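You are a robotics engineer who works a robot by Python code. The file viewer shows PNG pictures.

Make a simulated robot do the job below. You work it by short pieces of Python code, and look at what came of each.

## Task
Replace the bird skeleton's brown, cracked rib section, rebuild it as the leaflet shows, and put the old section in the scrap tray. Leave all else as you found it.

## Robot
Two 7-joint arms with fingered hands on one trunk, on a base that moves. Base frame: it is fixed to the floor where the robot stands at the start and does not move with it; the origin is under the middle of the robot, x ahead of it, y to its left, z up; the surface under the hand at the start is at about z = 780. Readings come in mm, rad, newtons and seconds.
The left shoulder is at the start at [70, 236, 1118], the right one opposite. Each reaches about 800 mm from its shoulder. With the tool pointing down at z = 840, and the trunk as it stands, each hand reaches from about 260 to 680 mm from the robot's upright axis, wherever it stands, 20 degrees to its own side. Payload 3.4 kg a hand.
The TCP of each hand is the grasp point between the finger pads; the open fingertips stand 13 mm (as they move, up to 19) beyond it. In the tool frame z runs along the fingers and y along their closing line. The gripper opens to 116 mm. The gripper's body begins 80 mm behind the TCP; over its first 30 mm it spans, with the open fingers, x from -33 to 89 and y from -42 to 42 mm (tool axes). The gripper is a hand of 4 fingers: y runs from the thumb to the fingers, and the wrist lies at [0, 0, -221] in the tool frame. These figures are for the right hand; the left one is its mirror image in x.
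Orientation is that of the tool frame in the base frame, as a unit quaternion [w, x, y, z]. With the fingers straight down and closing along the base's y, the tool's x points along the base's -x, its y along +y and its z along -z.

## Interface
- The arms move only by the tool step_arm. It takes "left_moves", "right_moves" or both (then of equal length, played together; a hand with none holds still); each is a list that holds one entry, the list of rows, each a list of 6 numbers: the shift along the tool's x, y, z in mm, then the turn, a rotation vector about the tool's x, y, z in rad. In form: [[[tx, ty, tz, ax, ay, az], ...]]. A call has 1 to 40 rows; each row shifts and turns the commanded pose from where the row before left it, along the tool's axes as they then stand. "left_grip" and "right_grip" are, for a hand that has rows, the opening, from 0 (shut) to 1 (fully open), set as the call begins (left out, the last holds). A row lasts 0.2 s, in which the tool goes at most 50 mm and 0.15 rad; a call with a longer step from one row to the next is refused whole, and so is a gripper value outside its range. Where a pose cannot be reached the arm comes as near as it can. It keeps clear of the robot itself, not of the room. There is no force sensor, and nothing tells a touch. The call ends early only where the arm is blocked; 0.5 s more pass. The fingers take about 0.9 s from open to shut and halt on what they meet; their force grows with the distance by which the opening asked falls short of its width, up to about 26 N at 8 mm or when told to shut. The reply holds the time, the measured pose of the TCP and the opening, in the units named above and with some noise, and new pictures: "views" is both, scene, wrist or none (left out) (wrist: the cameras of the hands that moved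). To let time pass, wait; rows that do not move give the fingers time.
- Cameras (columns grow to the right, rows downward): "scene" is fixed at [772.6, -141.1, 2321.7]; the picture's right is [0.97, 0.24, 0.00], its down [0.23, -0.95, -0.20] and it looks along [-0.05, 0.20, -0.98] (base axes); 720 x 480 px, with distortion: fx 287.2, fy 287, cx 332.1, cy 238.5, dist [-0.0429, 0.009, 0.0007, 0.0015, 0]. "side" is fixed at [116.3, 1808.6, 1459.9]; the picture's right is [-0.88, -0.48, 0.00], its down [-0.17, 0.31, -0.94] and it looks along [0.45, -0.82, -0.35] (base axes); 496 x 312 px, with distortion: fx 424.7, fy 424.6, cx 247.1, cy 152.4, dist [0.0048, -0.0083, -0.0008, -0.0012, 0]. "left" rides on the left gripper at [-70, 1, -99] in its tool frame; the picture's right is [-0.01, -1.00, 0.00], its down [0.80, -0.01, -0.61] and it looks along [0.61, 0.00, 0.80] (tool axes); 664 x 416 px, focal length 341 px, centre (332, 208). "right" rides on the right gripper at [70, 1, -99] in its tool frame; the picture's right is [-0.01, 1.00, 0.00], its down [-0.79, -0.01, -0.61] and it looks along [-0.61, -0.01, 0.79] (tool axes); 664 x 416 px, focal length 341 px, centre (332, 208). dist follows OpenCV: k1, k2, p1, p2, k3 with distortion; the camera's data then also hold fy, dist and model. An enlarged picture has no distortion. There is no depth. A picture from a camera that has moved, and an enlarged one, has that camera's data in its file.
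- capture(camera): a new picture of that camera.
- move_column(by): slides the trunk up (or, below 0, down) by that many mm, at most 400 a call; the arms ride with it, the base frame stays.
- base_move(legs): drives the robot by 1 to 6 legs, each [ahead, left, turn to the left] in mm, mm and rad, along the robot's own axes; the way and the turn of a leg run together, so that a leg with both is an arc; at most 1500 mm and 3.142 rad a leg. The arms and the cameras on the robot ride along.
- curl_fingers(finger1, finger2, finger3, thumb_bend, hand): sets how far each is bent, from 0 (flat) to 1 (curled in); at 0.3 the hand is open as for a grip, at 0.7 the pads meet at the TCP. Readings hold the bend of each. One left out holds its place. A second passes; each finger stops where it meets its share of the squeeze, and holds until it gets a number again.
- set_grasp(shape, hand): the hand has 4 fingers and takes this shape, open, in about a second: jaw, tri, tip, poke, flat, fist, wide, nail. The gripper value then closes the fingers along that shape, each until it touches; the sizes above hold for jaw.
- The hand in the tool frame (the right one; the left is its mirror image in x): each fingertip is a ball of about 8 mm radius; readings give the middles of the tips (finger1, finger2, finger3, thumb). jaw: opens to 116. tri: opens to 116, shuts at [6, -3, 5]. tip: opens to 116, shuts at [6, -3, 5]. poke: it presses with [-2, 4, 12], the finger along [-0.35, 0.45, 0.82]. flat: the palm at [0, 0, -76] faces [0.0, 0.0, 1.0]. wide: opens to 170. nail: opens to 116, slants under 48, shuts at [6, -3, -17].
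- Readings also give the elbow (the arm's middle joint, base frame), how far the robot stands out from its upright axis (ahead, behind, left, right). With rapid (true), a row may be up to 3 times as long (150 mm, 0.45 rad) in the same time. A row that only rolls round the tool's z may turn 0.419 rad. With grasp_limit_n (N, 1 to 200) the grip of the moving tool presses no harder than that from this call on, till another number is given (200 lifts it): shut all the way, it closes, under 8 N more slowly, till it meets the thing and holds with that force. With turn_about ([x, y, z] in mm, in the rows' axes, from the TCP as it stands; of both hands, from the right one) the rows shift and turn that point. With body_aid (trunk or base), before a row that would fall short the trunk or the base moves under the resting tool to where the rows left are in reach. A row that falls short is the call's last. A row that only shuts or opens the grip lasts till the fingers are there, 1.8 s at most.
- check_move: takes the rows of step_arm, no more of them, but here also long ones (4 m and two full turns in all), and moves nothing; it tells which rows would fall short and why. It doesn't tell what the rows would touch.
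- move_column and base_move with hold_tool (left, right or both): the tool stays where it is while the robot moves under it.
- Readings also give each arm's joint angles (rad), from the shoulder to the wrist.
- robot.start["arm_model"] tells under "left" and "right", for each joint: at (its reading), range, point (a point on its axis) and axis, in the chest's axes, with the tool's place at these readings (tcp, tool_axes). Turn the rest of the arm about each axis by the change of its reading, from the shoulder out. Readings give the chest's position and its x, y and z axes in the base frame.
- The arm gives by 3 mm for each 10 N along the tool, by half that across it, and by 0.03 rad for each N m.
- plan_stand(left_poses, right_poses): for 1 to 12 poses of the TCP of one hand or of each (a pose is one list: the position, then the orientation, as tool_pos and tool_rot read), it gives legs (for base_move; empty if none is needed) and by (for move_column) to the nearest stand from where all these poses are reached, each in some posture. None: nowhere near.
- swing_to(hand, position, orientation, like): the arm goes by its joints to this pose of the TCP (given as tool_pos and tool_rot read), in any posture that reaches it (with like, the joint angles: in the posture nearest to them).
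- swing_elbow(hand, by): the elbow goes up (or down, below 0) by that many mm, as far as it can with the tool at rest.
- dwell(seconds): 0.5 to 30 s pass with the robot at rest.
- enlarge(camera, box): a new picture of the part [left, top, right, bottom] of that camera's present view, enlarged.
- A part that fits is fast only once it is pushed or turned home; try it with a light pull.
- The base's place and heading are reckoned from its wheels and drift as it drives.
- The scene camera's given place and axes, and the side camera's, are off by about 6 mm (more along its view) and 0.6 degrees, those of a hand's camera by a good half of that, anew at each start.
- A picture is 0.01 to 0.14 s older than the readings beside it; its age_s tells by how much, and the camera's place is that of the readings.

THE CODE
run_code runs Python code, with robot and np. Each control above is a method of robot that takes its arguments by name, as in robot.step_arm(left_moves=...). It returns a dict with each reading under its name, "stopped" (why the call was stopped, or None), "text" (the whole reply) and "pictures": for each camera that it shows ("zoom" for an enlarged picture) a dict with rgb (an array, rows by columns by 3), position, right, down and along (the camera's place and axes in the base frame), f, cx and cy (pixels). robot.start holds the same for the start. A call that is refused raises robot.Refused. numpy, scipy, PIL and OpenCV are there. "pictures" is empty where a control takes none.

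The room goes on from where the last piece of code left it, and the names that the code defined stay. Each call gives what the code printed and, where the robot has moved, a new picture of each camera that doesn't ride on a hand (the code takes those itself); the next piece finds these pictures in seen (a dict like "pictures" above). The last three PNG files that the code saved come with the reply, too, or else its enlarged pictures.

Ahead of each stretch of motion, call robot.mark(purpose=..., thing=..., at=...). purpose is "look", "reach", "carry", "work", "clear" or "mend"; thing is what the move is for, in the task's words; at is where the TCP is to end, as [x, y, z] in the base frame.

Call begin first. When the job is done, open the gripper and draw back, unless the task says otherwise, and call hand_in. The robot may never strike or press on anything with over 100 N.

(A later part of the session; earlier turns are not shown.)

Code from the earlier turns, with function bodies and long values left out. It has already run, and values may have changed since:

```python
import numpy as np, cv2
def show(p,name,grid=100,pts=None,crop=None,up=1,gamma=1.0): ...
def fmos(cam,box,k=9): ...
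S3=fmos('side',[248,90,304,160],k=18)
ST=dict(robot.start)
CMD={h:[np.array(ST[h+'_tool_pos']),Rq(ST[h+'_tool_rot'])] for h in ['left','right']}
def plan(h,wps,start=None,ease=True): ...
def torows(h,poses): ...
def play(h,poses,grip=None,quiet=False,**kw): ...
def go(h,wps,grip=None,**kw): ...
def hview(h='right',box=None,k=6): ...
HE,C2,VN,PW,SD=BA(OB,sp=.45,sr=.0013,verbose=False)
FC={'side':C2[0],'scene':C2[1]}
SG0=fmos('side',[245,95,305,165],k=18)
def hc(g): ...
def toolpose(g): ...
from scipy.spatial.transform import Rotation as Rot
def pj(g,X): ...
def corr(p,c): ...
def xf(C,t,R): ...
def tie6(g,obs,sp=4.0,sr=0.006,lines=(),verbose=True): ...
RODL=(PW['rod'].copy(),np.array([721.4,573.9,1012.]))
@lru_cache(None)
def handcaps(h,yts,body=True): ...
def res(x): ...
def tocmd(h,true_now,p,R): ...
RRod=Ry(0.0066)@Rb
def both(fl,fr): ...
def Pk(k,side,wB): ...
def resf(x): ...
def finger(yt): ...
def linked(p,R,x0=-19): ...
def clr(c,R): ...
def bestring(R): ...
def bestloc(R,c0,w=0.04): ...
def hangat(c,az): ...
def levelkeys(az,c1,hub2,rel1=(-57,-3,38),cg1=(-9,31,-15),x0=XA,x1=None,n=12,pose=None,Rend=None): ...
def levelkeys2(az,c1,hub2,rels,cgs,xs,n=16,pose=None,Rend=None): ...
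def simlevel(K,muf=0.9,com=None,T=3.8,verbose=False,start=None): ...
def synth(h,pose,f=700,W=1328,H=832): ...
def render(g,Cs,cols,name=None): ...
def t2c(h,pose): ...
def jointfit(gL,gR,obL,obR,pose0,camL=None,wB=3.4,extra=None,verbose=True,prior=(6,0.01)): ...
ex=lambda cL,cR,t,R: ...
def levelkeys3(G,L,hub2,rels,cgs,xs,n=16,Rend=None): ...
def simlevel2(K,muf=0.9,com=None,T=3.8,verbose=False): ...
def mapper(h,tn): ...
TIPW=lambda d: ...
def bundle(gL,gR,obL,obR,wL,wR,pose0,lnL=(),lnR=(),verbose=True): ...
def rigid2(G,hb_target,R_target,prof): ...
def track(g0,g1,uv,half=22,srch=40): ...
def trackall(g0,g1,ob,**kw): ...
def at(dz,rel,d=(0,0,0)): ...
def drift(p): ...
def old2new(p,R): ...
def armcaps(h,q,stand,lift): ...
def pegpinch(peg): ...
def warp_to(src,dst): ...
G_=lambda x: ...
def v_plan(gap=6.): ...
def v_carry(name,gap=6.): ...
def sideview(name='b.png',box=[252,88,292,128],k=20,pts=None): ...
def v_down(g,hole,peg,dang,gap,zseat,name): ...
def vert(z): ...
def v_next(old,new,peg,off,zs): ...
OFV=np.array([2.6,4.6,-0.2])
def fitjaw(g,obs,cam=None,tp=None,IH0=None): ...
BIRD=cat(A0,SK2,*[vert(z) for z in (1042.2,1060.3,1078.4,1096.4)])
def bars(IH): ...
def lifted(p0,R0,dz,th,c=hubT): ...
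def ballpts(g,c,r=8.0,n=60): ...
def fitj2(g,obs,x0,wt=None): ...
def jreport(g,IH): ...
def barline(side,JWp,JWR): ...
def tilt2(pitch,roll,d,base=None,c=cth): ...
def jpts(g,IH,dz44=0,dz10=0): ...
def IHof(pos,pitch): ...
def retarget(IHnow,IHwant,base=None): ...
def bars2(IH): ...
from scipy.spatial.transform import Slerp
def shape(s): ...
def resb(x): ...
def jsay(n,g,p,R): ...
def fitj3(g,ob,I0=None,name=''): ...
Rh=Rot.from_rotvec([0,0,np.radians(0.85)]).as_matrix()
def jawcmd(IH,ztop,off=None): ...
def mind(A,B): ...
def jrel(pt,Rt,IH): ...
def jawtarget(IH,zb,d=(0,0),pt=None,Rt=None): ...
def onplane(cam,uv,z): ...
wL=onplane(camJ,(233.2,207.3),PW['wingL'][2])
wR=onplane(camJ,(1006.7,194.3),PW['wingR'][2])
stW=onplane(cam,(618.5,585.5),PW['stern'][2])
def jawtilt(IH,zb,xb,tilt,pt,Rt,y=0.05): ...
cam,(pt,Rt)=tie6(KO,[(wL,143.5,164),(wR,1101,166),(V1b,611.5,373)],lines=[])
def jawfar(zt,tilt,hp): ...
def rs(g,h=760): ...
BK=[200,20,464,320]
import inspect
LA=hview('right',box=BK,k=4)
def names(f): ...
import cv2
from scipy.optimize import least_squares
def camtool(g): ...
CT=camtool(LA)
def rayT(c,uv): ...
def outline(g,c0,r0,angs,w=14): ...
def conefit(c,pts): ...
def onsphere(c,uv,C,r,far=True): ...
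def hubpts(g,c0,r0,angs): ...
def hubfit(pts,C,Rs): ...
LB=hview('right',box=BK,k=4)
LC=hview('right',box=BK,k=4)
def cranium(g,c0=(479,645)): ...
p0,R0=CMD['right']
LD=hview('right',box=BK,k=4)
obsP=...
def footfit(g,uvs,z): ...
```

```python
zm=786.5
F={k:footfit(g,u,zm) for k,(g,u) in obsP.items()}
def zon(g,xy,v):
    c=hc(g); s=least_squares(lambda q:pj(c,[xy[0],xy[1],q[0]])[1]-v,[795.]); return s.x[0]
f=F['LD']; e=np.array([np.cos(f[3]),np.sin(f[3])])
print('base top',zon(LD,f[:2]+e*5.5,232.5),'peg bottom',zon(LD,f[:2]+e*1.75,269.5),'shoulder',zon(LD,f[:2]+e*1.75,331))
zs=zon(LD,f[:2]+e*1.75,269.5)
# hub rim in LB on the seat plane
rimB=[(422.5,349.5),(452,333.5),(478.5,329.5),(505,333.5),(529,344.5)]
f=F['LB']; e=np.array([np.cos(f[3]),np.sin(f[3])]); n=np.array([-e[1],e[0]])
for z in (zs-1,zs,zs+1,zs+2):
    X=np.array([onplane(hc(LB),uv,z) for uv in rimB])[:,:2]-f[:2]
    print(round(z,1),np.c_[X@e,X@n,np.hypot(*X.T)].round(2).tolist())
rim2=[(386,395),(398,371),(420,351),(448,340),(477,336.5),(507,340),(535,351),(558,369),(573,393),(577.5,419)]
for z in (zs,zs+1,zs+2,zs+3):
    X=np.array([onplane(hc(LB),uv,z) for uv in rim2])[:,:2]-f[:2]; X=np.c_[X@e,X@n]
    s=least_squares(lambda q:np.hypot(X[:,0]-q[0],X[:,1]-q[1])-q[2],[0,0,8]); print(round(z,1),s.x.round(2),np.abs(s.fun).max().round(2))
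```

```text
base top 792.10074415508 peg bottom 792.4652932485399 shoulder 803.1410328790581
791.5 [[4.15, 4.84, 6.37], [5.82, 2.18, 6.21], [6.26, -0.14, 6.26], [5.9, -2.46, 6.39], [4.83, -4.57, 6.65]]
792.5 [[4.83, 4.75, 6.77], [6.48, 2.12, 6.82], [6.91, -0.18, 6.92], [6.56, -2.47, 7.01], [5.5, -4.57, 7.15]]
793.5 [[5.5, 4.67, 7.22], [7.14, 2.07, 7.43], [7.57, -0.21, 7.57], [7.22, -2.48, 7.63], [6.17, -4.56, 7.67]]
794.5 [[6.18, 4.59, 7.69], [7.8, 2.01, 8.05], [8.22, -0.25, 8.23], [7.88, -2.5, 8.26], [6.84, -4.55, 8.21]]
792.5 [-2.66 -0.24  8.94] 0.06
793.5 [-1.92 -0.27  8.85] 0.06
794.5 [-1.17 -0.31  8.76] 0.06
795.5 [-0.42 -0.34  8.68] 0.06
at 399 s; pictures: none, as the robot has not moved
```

```python
pB_,RB_=toolpose(hc(LB))
f=F['LB']; e=np.array([np.cos(f[3]),np.sin(f[3]),0]); n=np.array([-e[1],e[0],0])
HB=np.array([f[0],f[1],zs])-0.3*n
bk=onplane(hc(LB),(510,1012),zs+7.87); d=HB-bk; print('beak',bk,np.linalg.norm(d[:2]),np.arctan2(d[1],d[0]),f[3])
Rsk=Rot.from_rotvec([0,0,np.arctan2(d[1],d[0])]).as_matrix()
hB_=RB_.T@(HB-pB_); RsB=RB_.T@Rsk
SKM={'beak':Rsk.T@(bk-HB),'cran':Rsk.T@(pB_+RB_@cranium(LB,(472,634))[0]-HB),'rim':Rsk.T@(onplane(hc(LB),(478.5,329.5),zs)-HB)}
print(hB_,SKM)
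def skfit(g,rim,beak,IH0,c0=(485,650),verbose=True):
    C,uv=cranium(g,c0)
    def mk(q): return IH0[0]+q[:3],Rot.from_rotvec(q[3:]).as_matrix()@IH0[1]
    def res(q):
        h,R=mk(q)
        return np.r_[(pj(CT,h+R@SKM['rim'])-rim)/[1.2,0.7],(pj(CT,h+R@SKM['beak'])-beak)/1.0,(pj(CT,h+R@SKM['cran'])-uv)/[1.5,3],(np.linalg.norm(h+R@SKM['cran']-CT['position'])-np.linalg.norm(C-CT['position']))/1.0,q[:3]/[0.25,1,1],q[3:]/0.01]
    s=least_squares(res,np.zeros(6)); 
    if verbose: print('skfit',s.x[:3].round(2),np.degrees(s.x[3:]).round(2),s.fun.round(1))
    return list(mk(s.x))
IH0=[hB_+1.65*RsB[:,2]+np.array([0,0.87,0]),RsB]
IHK=skfit(LD,(488.5,341),(518,1025),IH0)
print(IHK)
def skcmd(IH,gap,off=None):
    Rt=RRod@IH[1].T; hub=PW['rod']+RRod[:,2]*gap; pt=hub-Rt@IH[0]
    return pt-(OFV if off is None else off),Rh.T@Rt
pS,RS=skcmd(IHK,12); print(pS,RS,'RRod',RRod,'Rh',Rh)
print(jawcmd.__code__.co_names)
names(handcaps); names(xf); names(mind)
print(len(BIRD),BIRD[0])
```

```text
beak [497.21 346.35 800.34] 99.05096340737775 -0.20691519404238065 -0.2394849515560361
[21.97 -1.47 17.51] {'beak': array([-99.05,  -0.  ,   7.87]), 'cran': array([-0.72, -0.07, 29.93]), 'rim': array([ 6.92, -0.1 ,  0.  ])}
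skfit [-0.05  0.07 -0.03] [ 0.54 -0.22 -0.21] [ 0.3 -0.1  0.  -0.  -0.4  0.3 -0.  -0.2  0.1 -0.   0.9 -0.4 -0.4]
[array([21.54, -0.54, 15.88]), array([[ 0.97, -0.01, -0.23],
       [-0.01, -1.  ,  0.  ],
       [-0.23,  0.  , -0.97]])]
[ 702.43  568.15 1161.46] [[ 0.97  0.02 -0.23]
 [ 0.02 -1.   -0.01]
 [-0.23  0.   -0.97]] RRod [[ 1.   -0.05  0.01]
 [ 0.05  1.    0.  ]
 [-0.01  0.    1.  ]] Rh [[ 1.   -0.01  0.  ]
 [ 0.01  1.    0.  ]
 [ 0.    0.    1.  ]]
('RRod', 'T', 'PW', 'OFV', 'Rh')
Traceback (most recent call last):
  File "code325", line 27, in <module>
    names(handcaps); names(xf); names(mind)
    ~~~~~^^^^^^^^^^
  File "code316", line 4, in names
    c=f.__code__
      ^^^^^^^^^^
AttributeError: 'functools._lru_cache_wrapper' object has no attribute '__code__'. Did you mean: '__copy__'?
at 399 s; pictures: none, as the robot has not moved
```

```python
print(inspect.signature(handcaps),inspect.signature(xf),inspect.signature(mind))
hcap=handcaps(0.15) if True else None
print(type(hcap),len(hcap)); print(hcap[0]); print(type(BIRD),len(BIRD)); print(BIRD[0])
```

```text
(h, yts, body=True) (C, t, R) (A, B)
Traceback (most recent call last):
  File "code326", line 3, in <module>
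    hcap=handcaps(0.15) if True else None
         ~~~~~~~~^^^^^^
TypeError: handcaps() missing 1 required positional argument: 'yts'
at 399 s; pictures: none, as the robot has not moved
```

```python
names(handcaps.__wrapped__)
for y in [14,(14,14,14,14)]:
    try:
        hcap=handcaps('right',y); print(y,type(hcap),[np.shape(a) for a in hcap] if isinstance(hcap,tuple) else np.shape(hcap)); break
    except Exception as ex: print(y,'ERR',ex)
print(type(BIRD),[np.shape(a) for a in BIRD][:5] if not isinstance(BIRD,np.ndarray) else BIRD.shape)
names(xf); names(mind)
```

```text
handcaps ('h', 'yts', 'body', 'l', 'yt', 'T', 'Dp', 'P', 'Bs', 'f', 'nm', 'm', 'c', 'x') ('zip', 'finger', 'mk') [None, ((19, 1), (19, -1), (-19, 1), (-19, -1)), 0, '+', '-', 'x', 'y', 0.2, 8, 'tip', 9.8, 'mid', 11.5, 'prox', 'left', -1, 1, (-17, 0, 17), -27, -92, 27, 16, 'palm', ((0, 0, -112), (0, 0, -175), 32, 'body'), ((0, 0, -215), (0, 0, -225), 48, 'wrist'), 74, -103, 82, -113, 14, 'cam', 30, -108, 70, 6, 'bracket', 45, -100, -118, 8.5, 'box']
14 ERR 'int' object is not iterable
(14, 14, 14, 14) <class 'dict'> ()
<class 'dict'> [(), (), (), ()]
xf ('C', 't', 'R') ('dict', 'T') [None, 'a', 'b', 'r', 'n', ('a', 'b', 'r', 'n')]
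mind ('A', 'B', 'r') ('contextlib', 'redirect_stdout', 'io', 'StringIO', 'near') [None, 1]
at 399 s; pictures: none, as the robot has not moved
```

```python
hcap=handcaps('right',(14,14,14,14))
print({k:np.shape(v) for k,v in hcap.items()},{k:np.shape(v) for k,v in BIRD.items()})
def addcaps(C,l):
    return dict(a=np.vstack([C['a']]+[x[0] for x in l]),b=np.vstack([C['b']]+[x[1] for x in l]),r=np.r_[C['r'],[x[2] for x in l]],n=list(C['n'])+[x[3] for x in l])
S_=lambda x: IHK[0]+IHK[1]@np.array(x,float)
HS=addcaps(hcap,[(S_((0,0,8.5)),S_((0,0,8.6)),9.5,'skhub'),(S_((-1,0,30)),S_((-1,0,30.1)),18,'cran'),(S_((-30,0,20)),S_((-50,0,16)),12,'face'),(S_((-55,0,14)),S_((-97,0,9)),5,'beak'),(S_((-12,12,6)),S_((-50,5,11)),3,'jugL'),(S_((-12,-12,6)),S_((-50,-5,11)),3,'jugR')])
J_=lambda x: PW['rod']+RRod@(np.array(x,float)+[0,0,-13.9])
B2=addcaps(BIRD,[(J_((0,0,-7)),J_((0,0,-6.9)),8,'jawhub'),(J_((-10,12,-4)),J_((-92,0,-2)),3.5,'jawL'),(J_((-10,-12,-4)),J_((-92,0,-2)),3.5,'jawR')])
print(np.round(BIRD['a'].min(0)),np.round(BIRD['a'].max(0)),np.round(BIRD['b'].min(0)),np.round(BIRD['b'].max(0)))
pS,RS=skcmd(IHK,12,off=np.array([2.8,5.2,-0.2]))
p0,R0=CMD['right']
Rm=Slerp([0,1],Rot.from_matrix([R0,RS]))(0.5).as_matrix()
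wps=[(p0+np.array([2,3,45.]),R0,25,30),(np.array([640,420,1130.]),Rm,45,110),(pS+np.array([-4,-45,38.]),RS,40,35),(pS+np.array([0,0,20.]),RS,20,12),(pS,RS,9)]
path=plan('right',wps)
print(len(path))
for p,R in path: print(np.round(p),mind(xf(HS,p+OFV,R),B2))
r=robot.check_move(right_moves=[torows('right',path)] if np.ndim(torows('right',path))==2 else torows('right',path)); print(r['text'][:500])
```

```text
{'a': (20, 3), 'b': (20, 3), 'r': (20,), 'n': (20,)} {'a': (118, 3), 'b': (118, 3), 'r': (118,), 'n': (118,)}
[605. 499. 805.] [ 760.  646. 1098.] [605. 499. 808.] [ 794.  646. 1126.]
18
[576. 329. 850.] [('palm', 'handA', 147.6)]
[578. 331. 873.] [('palm', 'handA', 143.7)]
[582. 338. 899.] [('prox+x-y', 'handA', 133.1)]
[591. 350. 933.] [('prox+x-y', 'handA', 115.9)]
[600. 363. 970.] [('prox+x-y', 'handA', 99.7)]
[ 609.  376. 1006.] [('prox+x-y', 'radA', 94.2)]
[ 618.  389. 1043.] [('prox+x-y', 'whubA', 93.3)]
[ 628.  404. 1078.] [('mid+x-y', 'whubA', 96.8)]
[ 640.  422. 1111.] [('prox+x-y', 'jawR', 91.8)]
[ 653.  444. 1140.] [('prox+x-y', 'jawR', 84.9)]
[ 668.  470. 1164.] [('tip+x-y', 'jawR', 75.3)]
[ 684.  498. 1183.] [('tip+x-y', 'rod', 65.4)]
[ 695.  521. 1193.] [('tip+x-y', 'rod', 55.6)]
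[ 700.  540. 1192.] [('tip+x-y', 'rod', 47.5)]
[ 701.  558. 1185.] [('skhub', 'rod', 35.8)]
[ 702.  566. 1178.] [('skhub', 'rod', 26.7)]
[ 702.  568. 1169.] [('skhub', 'rod', 18.3)]
[ 702.  568. 1161.] [('skhub', 'rod', 10.6)]
every row is in reach
right fingertips at the last pose, as now bent (base frame): [[723.0, 551.0, 1153.0], [686.0, 550.0, 1162.0], [685.0, 578.0, 1162.0], [722.0, 578.0, 1153.0]]
at 399 s; pictures: scene, side
```

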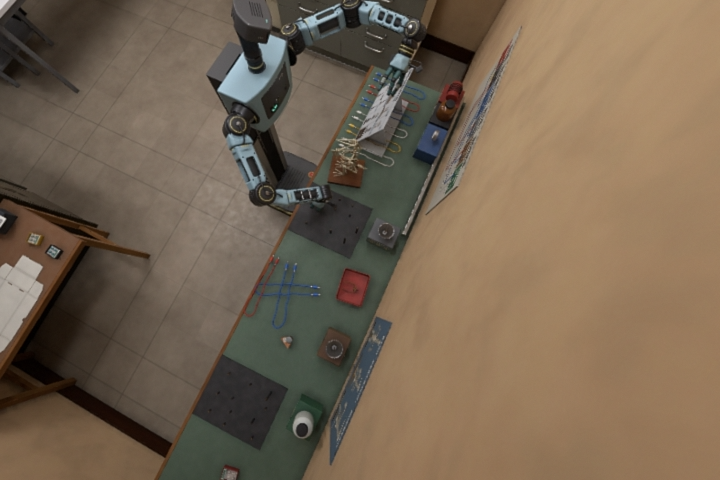

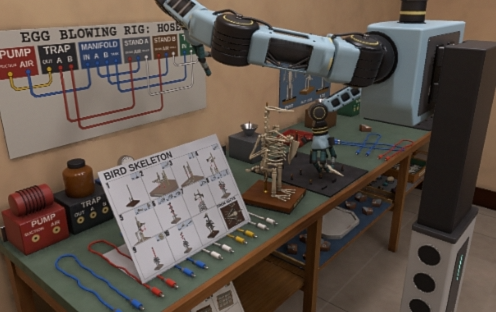

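```python
wps=[(p0+np.array([2,3,45.]),R0,25,30),(np.array([642,425,1125.]),Rm,42,110),(pS+np.array([-6,-45,28.]),RS,36,35),(pS+np.array([0,0,14.]),RS,18,12),(pS,RS,8)]
path=plan('right',wps)
print([mind(xf(HS,p+OFV,R),B2)[0][2] for p,R in path])
robot.mark(purpose='carry',thing='skull',at=[float(x) for x in pS])
play('right',path)
M1=hview('right',box=BK,k=4)
show(M1,'a.png',grid=100,gamma=0.7)
show(M1,'b.png',grid=20,crop=[380,180,600,450],up=4,gamma=0.6)
sideview('c.png',[252,84,308,126],18)
```

```text
[147.5, 143.2, 130.6, 111.4, 95.0, 91.0, 88.8, 92.0, 81.8, 74.6, 63.3, 53.6, 44.2, 36.0, 25.7, 18.0, 10.6]
right t 403.6 pos [ 705.7  564.9 1162.3] off [ 3.47 -2.65  0.84] rot(mrad) [ 8.26 -0.23 -6.7 ] gap 12.5 q [1.684, 0.028, -1.564, 1.084, 1.841, -1.785, 2.407]
at 404 s; pictures: scene, side, a.png, b.png, c.png
```

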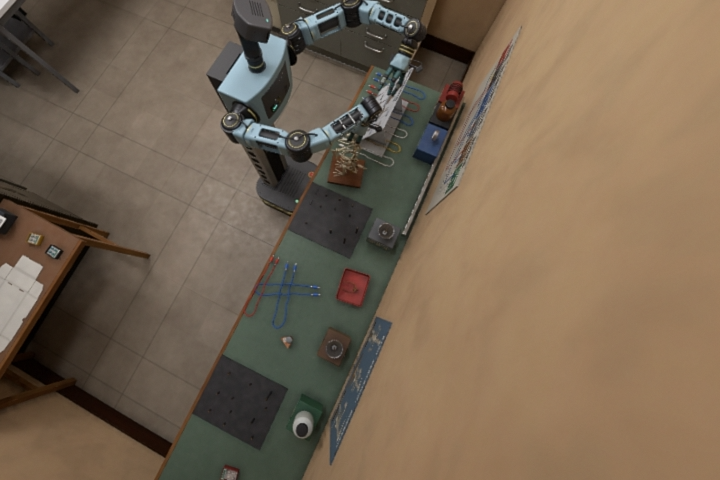

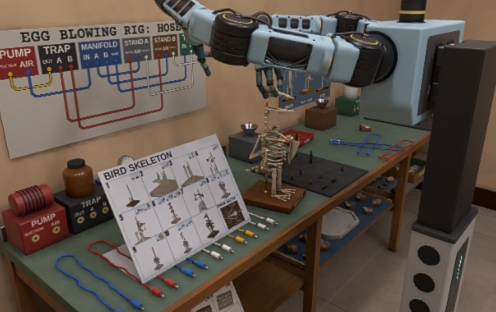

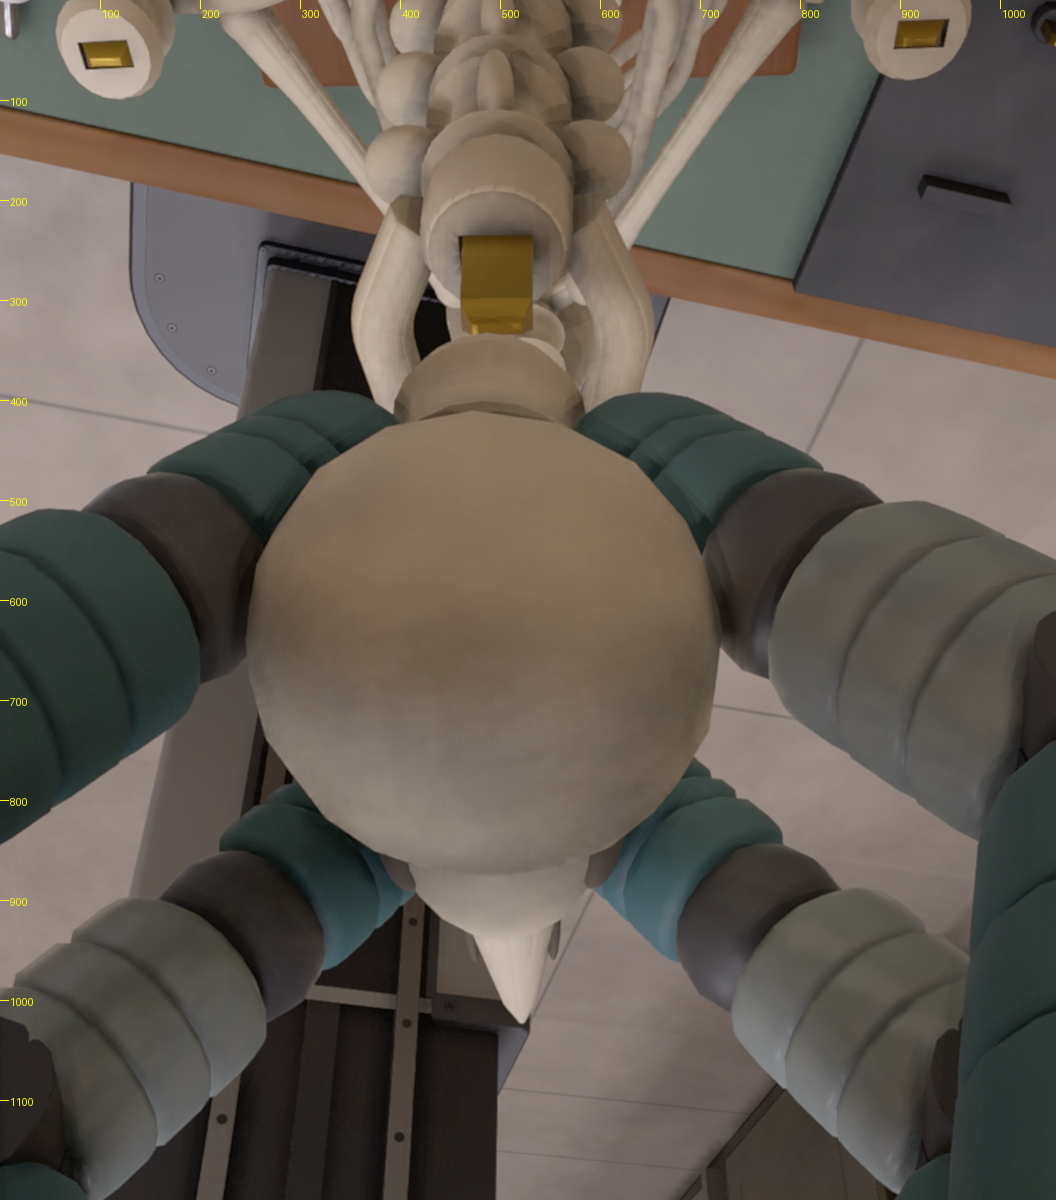

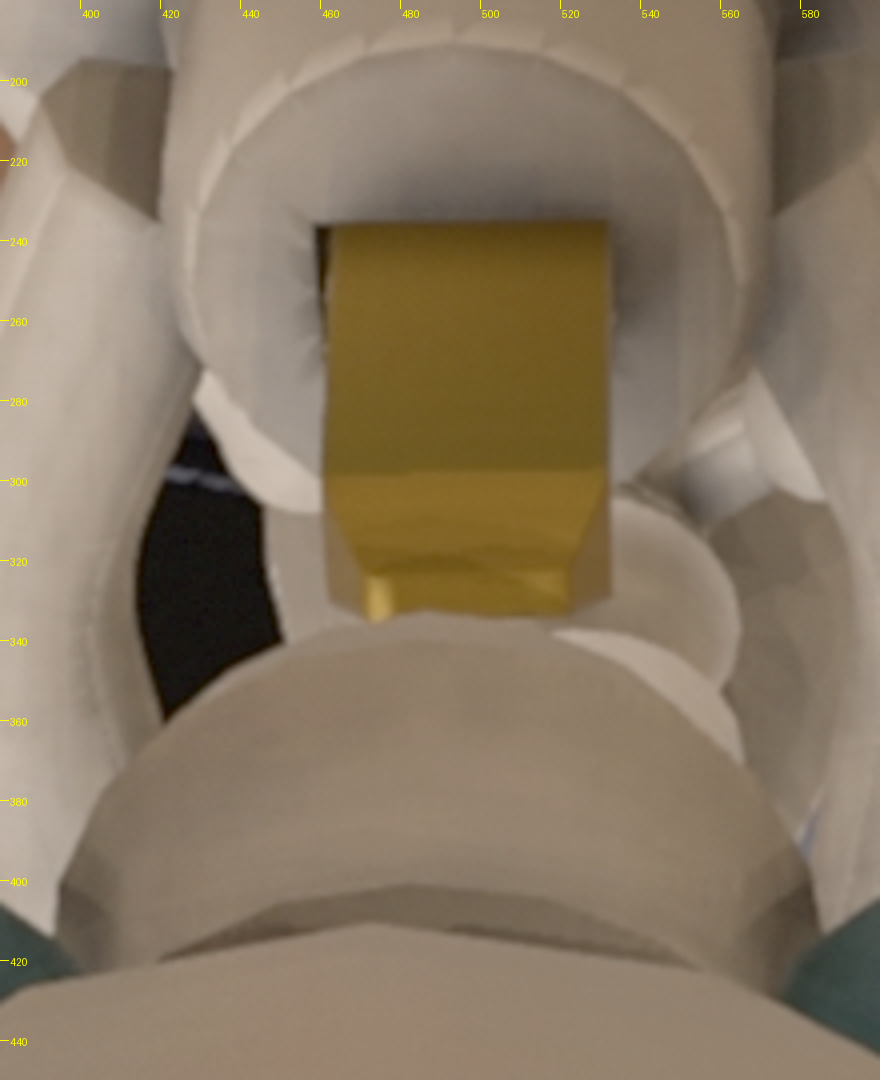

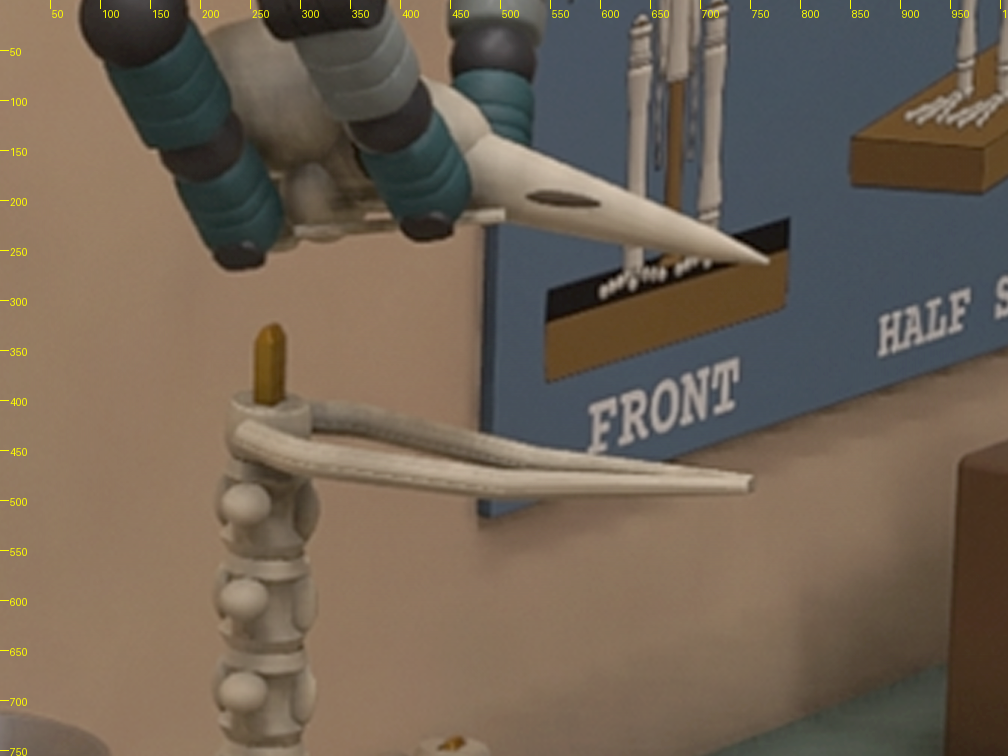

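```python
print(wL,wR,stW,RODL)
c=hc(M1)
for nm,X in (('wL',wL),('wR',wR),('stW',stW),('tip',TIPW((0.6,0,0))),('sh',TIPW((1.75,0,-3))),('base',TIPW((1.75,0,-13.9)))): print(nm,pj(c,X))
show(M1,'a.png',grid=10,crop=[60,20,160,100],up=8,gamma=0.8)
show(M1,'b.png',grid=10,crop=[870,0,970,80],up=8,gamma=0.8)
show(M1,'c.png',grid=10,crop=[470,960,570,1040],up=8,gamma=0.8)
```

```text
[ 705.3   633.31 1035.82] [ 709.78  513.3  1035.7 ] [ 641.95  571.08 1025.65] (array([ 722.17,  573.91, 1128.8 ]), array([ 721.4,  573.9, 1012. ]))
wL [51.73 56.55]
wR [869.33  31.51]
stW [482.25 381.1 ]
tip [414.95 311.6 ]
sh [415.38 283.28]
base [421.02 223.95]
at 404 s; pictures: a.png, b.png, c.png
```

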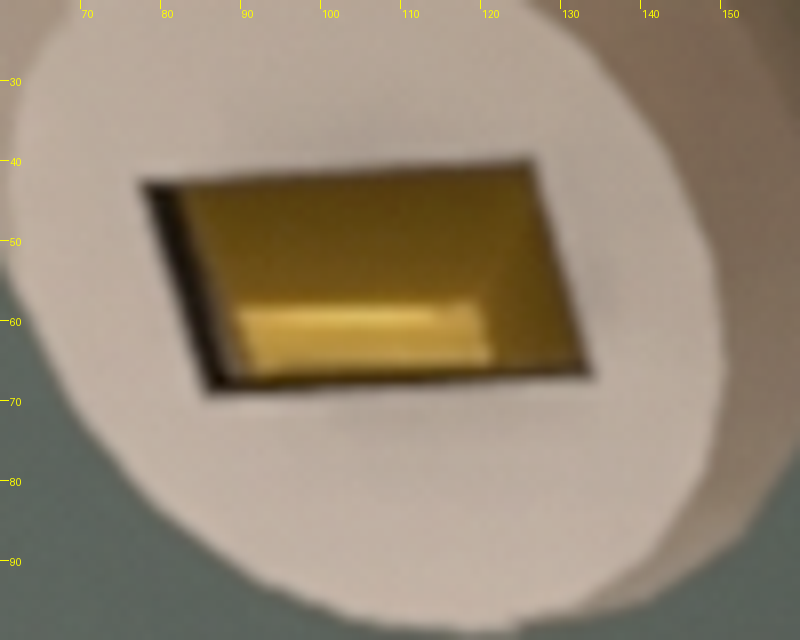

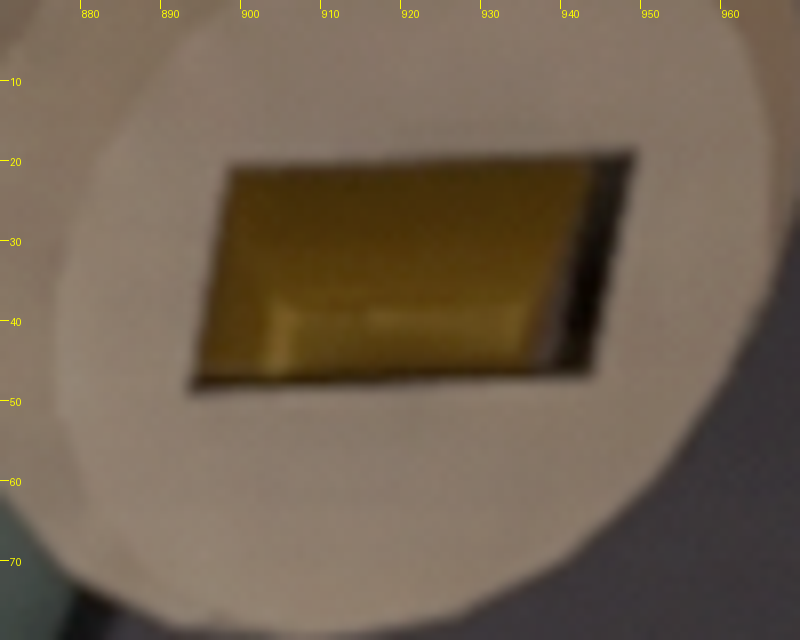

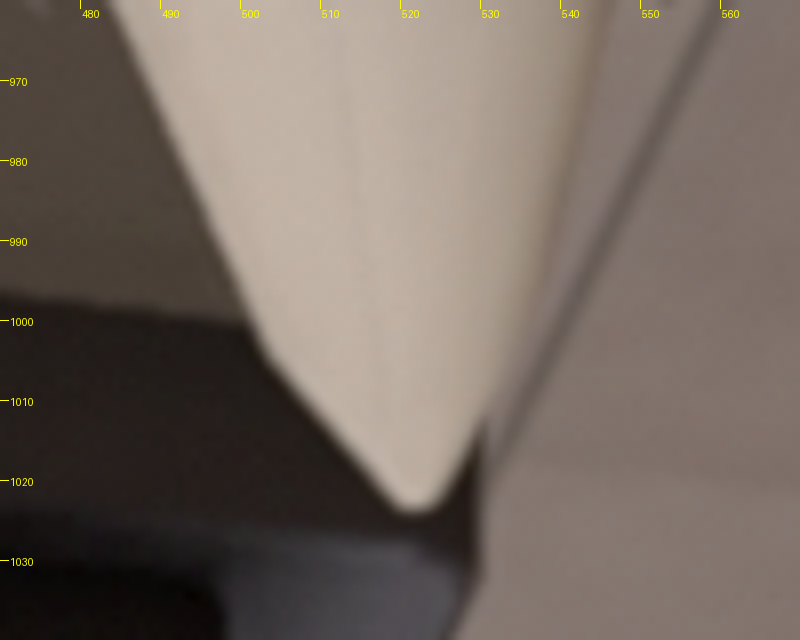

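```python
obs=[(wL,(105.2,63.0)),(wR,(919,43.2)),(TIPW((0.6,0,0)),(496.7,322.5)),(TIPW((1.75,0,-3)),(496.4,297.5))]
T1=tie6(M1,obs)
print(type(T1),len(T1))
IHK1=skfit(M1,(487,332.5),(521.8,1024),IHK,c0=(484,643))
print(IHK1)
def srel(pt,Rt,IH):
    hb=pt+Rt@IH[0]; Rs=Rt@IH[1]
    d=RRod.T@(hb-PW['rod']); rv=np.degrees(Rot.from_matrix(RRod.T@Rs).as_rotvec())
    print('hub bottom rel tip',d.round(2),'rot deg',rv.round(2)); return d,rv
pt,Rt=T1[-2:] if len(T1)>2 else T1
srel(pt,Rt,IHK1)
```

```text
Traceback (most recent call last):
  File "code331", line 3, in <module>
    T1=tie6(M1,obs)
  File "code115", line 12, in tie6
    s=least_squares(res,np.zeros(6),x_scale='jac'); d=s.x; p,R=toolpose(g); Q=Rot.from_rotvec(d[3:]).as_matrix()
  File "code115", line 6, in res
    for X,u,v in obs:
        ^^^^^
ValueError: not enough values to unpack (expected 3, got 2)
at 404 s; pictures: none, as the robot has not moved
```

```python
obs=[(X,)+tuple(uv) for X,uv in obs]
T1=tie6(M1,obs)
print(type(T1),len(T1),[type(x) for x in T1])
IHK1=skfit(M1,(487,332.5),(521.8,1024),IHK,c0=(484,643))
print(IHK1)
def srel(pt,Rt,IH):
    hb=pt+Rt@IH[0]; Rs=Rt@IH[1]
    d=RRod.T@(hb-PW['rod']); rv=np.degrees(Rot.from_matrix(RRod.T@Rs).as_rotvec())
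    print('hub bottom rel tip',d.round(2),'rot deg',rv.round(2)); return d,rv
pt,Rt=T1[-2:] if len(T1)>2 else T1
srel(pt,Rt,IHK1)
```

```text
tie [1.3 7.7 0. ] [0.04 0.   0.13] res [ 0.   0.4  0.1 -0.4 -0.2  0.2 -0.2 -0.3  0.3  1.9  0.   0.2  0.   0.4] tool [ 705.3  573.2 1162.1] tool-cmd [3.1 5.6 0.7]
<class 'tuple'> 2 [<class 'dict'>, <class 'tuple'>]
skfit [ 0.36 -0.14  0.86] [-0.49 -0.5  -0.31] [-0.2  0.5 -0.1 -0.1  0.3 -0.4  0.3  1.4 -0.1  0.9 -0.9 -0.9 -0.5]
[array([21.9 , -0.68, 16.74]), array([[ 0.98, -0.01, -0.22],
       [-0.02, -1.  , -0.01],
       [-0.22,  0.01, -0.98]])]
Traceback (most recent call last):
  File "code332", line 12, in <module>
    srel(pt,Rt,IHK1)
    ~~~~^^^^^^^^^^^^
  File "code332", line 8, in srel
    hb=pt+Rt@IH[0]; Rs=Rt@IH[1]
          ~~^~~~~~
ValueError: setting an array element with a sequence. The requested array has an inhomogeneous shape after 2 dimensions. The detected shape was (2, 3) + inhomogeneous part.
at 404 s; pictures: none, as the robot has not moved
```

```python
pt,Rt=T1[1]
d1,rv1=srel(pt,Rt,IHK1)
# cross-check: project hub, cranium, beak tip and rod tip into the side picture
hb=pt+Rt@IHK1[0]; Rs=Rt@IHK1[1]
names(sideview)
gS=sideview('a.png',[258,86,300,114],24,pts=[PW['rod'],hb,hb+Rs@SKM['beak'],TIPW((0,0,-13.9))])
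print(hb+Rs@SKM['beak'])
```

```text
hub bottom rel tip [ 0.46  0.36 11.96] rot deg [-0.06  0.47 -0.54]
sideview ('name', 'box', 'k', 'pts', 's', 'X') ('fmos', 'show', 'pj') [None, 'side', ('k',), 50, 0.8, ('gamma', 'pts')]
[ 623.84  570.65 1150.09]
at 404 s; pictures: a.png
```

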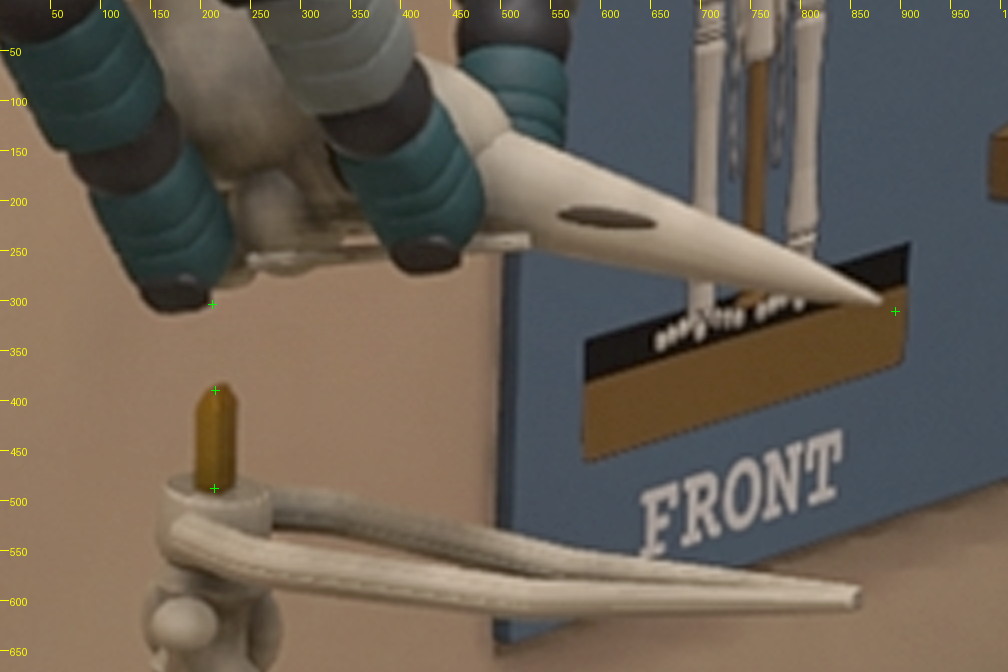

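```python
for nm in ('S3','Sg','SG0'):
    g=globals()[nm]; print(nm,g['rgb'].shape,g['f'],g['cx'],g['cy'],g['position'],g['along'])
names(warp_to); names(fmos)
sN=fmos('side',[258,86,300,120],k=24); print(sN['rgb'].shape,sN['f'],sN['position'],sN['along'])
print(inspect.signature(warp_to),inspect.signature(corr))
```

```text
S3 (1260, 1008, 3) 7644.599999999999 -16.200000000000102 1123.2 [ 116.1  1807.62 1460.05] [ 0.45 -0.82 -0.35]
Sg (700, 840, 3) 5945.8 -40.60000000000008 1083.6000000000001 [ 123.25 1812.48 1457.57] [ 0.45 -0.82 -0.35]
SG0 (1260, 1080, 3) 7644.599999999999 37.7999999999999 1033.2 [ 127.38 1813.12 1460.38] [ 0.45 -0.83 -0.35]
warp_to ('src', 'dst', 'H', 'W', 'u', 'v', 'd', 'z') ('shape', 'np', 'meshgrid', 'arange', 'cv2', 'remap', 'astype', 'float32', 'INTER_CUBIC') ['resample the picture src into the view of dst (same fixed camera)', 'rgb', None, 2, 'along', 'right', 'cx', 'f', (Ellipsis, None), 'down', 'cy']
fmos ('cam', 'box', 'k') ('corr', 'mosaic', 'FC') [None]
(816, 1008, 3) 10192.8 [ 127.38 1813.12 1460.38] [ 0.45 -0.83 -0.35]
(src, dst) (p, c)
at 404 s; pictures: 2998_zoom.png
```

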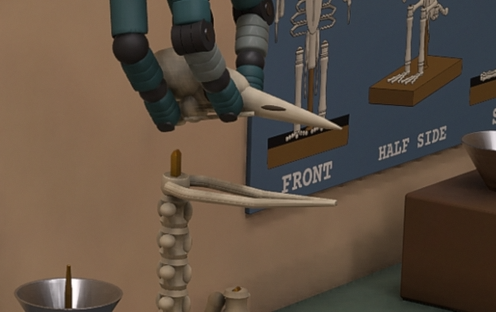

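```python
def asimg(x): return x['rgb'] if isinstance(x,dict) else x
W3=asimg(warp_to(corr(S3,FC['side']),sN)); W0=asimg(warp_to(SG0,sN))
show(dict(sN,rgb=W3),'a.png',grid=50,gamma=0.8)
show(dict(sN,rgb=W0),'b.png',grid=50,gamma=0.8)
show(sN,'c.png',grid=50,gamma=0.8)
```

```text
at 404 s; pictures: a.png, b.png, c.png
```

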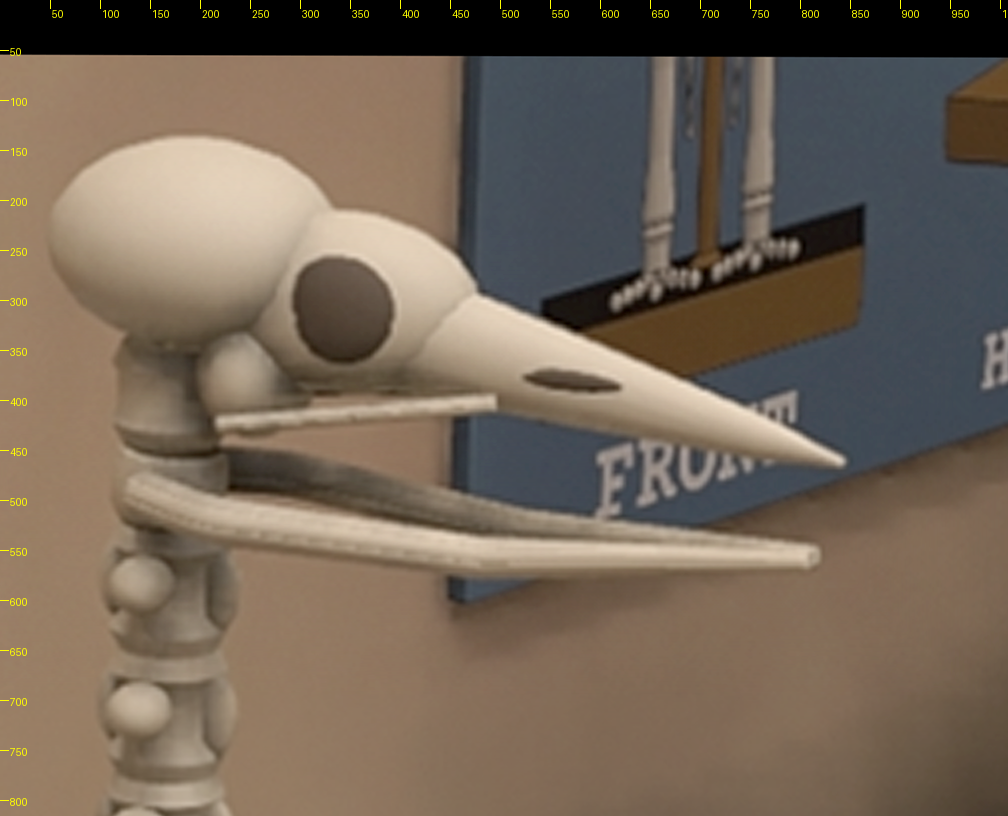

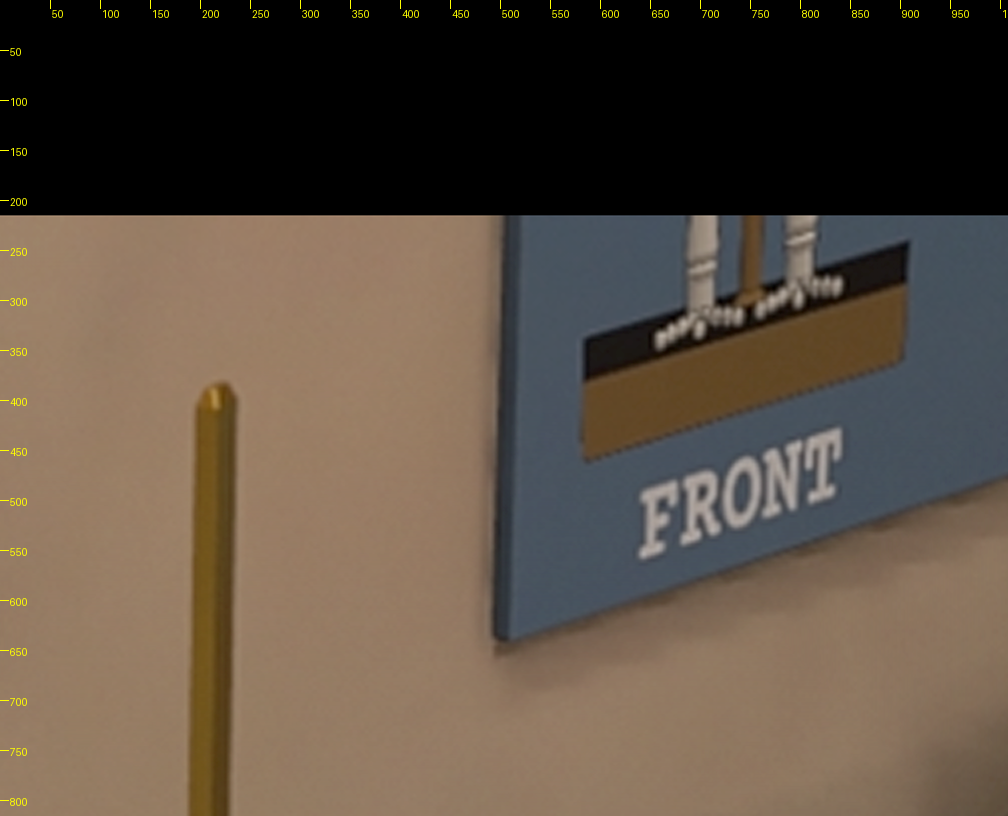

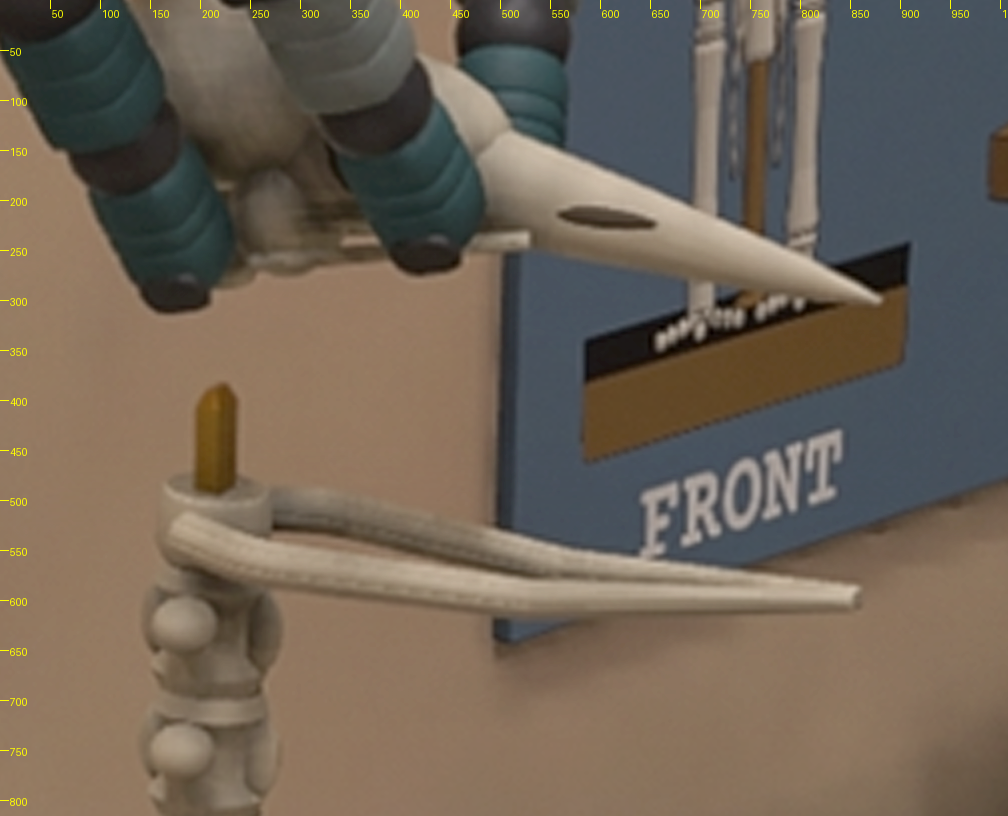

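```python
def gray(a): return cv2.GaussianBlur(cv2.cvtColor(np.ascontiguousarray(a).astype(np.uint8),cv2.COLOR_RGB2GRAY).astype(np.float32),(0,0),1.5)
def match(A,B,box,guess,w=14):
    l,t,r,b=box; T=A[t:b,l:r]; gl,gt=l+guess[0]-w,t+guess[1]-w
    S=B[gt:gt+(b-t)+2*w,gl:gl+(r-l)+2*w]
    m=cv2.matchTemplate(S,T,cv2.TM_CCOEFF_NORMED); j,i=np.unravel_index(np.argmax(m),m.shape)
    sx=0.5*(m[j,i-1]-m[j,i+1])/(m[j,i-1]-2*m[j,i]+m[j,i+1]) if 0<i<m.shape[1]-1 else 0
    sy=0.5*(m[j-1,i]-m[j+1,i])/(m[j-1,i]-2*m[j,i]+m[j+1,i]) if 0<j<m.shape[0]-1 else 0
    return np.array([guess[0]-w+i+sx,guess[1]-w+j+sy]),round(float(m[j,i]),3)
A3=gray(W3); BN=gray(sN['rgb'])
for nm,box,gs in [('poster',(620,150,860,290),(42,38)),('corner',(430,570,520,620),(43,40)),('vert',(90,550,250,750),(44,40)),('jawtip',(740,535,835,580),(41,40)),('jawhub',(110,470,240,540),(44,39)),
                  ('nostril',(520,360,630,398),(34,-163)),('beak',(805,440,852,472),(37,-162)),('jugal',(455,385,515,412),(33,-162))]:
    print(nm,match(A3,BN,box,gs))
def dpx(X,d): return pj(sN,X+np.array(d,float))-pj(sN,X)
Xn=PW['rod']+RRod@np.array([-60,4.5,2]); print(dpx(Xn,RRod[:,0]),dpx(Xn,RRod[:,1]),dpx(Xn,RRod[:,2]*28)/28)
```

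```text
poster (array([45.18, 38.44]), 0.553)
corner (array([45.17, 38.22]), 0.958)
vert (array([42.25, 40.96]), 0.916)
jawtip (array([39.99, 38.05]), 0.959)
jawhub (array([44.44, 41.11]), 0.961)
nostril (array([  34.58, -163.04]), 0.993)
beak (array([  37.4, -161.3]), 0.959)
jugal (array([  35.13, -162.64]), 0.922)
[-6.94 -0.73] [-2.69  1.6 ] [ 0.18 -7.31]
at 404 s; pictures: none, as the robot has not moved
```

```python
los=IHK1[0]-CT['position']; los/=np.linalg.norm(los)
IHK2=[IHK1[0]-2.4*los,IHK1[1]]
srel(pt,Rt,IHK2)
def sktarget(IH,gap,d,pt,Rt,rv=(0,0.3,-0.2)):
    Rs=RRod@Rot.from_rotvec(np.radians(rv)).as_matrix()
    Rw=Rs@IH[1].T; hub=PW['rod']+RRod@np.array([d[0],d[1],gap])
    return tocmd('right',(pt,Rt),hub-Rw@IH[0],Rw)
pa,Ra=sktarget(IHK2,7,(0,0),pt,Rt); pb,Rb=sktarget(IHK2,2,(0,0),pt,Rt)
print(CMD['right'][0],pa,pb,np.degrees(Rot.from_matrix(CMD['right'][1].T@Rb).as_rotvec()))
go('right',[(pa,Ra,5,2),(pb,Rb,4)])
M2=hview('right',box=BK,k=4)
show(M2,'a.png',grid=100,gamma=0.7)
show(M2,'b.png',grid=20,crop=[380,180,600,450],up=4,gamma=0.6)
sN2=fmos('side',[258,86,300,120],k=24); show(sN2,'c.png',grid=50,gamma=0.8)
```

```text
hub bottom rel tip [ 1.85  0.24 13.91] rot deg [-0.06  0.47 -0.54]
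[ 702.23  567.55 1161.46] [ 700.29  567.11 1154.51] [ 700.26  567.11 1149.51] [-0.02  0.17 -0.34]
right t 405.0 pos [ 703.1  563.6 1149.6] off [ 2.84 -3.51  0.09] rot(mrad) [ 6.41 -5.3  -2.37] gap 12.5 q [1.663, 0.044, -1.573, 1.121, 1.824, -1.759, 2.412]
at 405 s; pictures: scene, side, a.png, b.png, c.png
```

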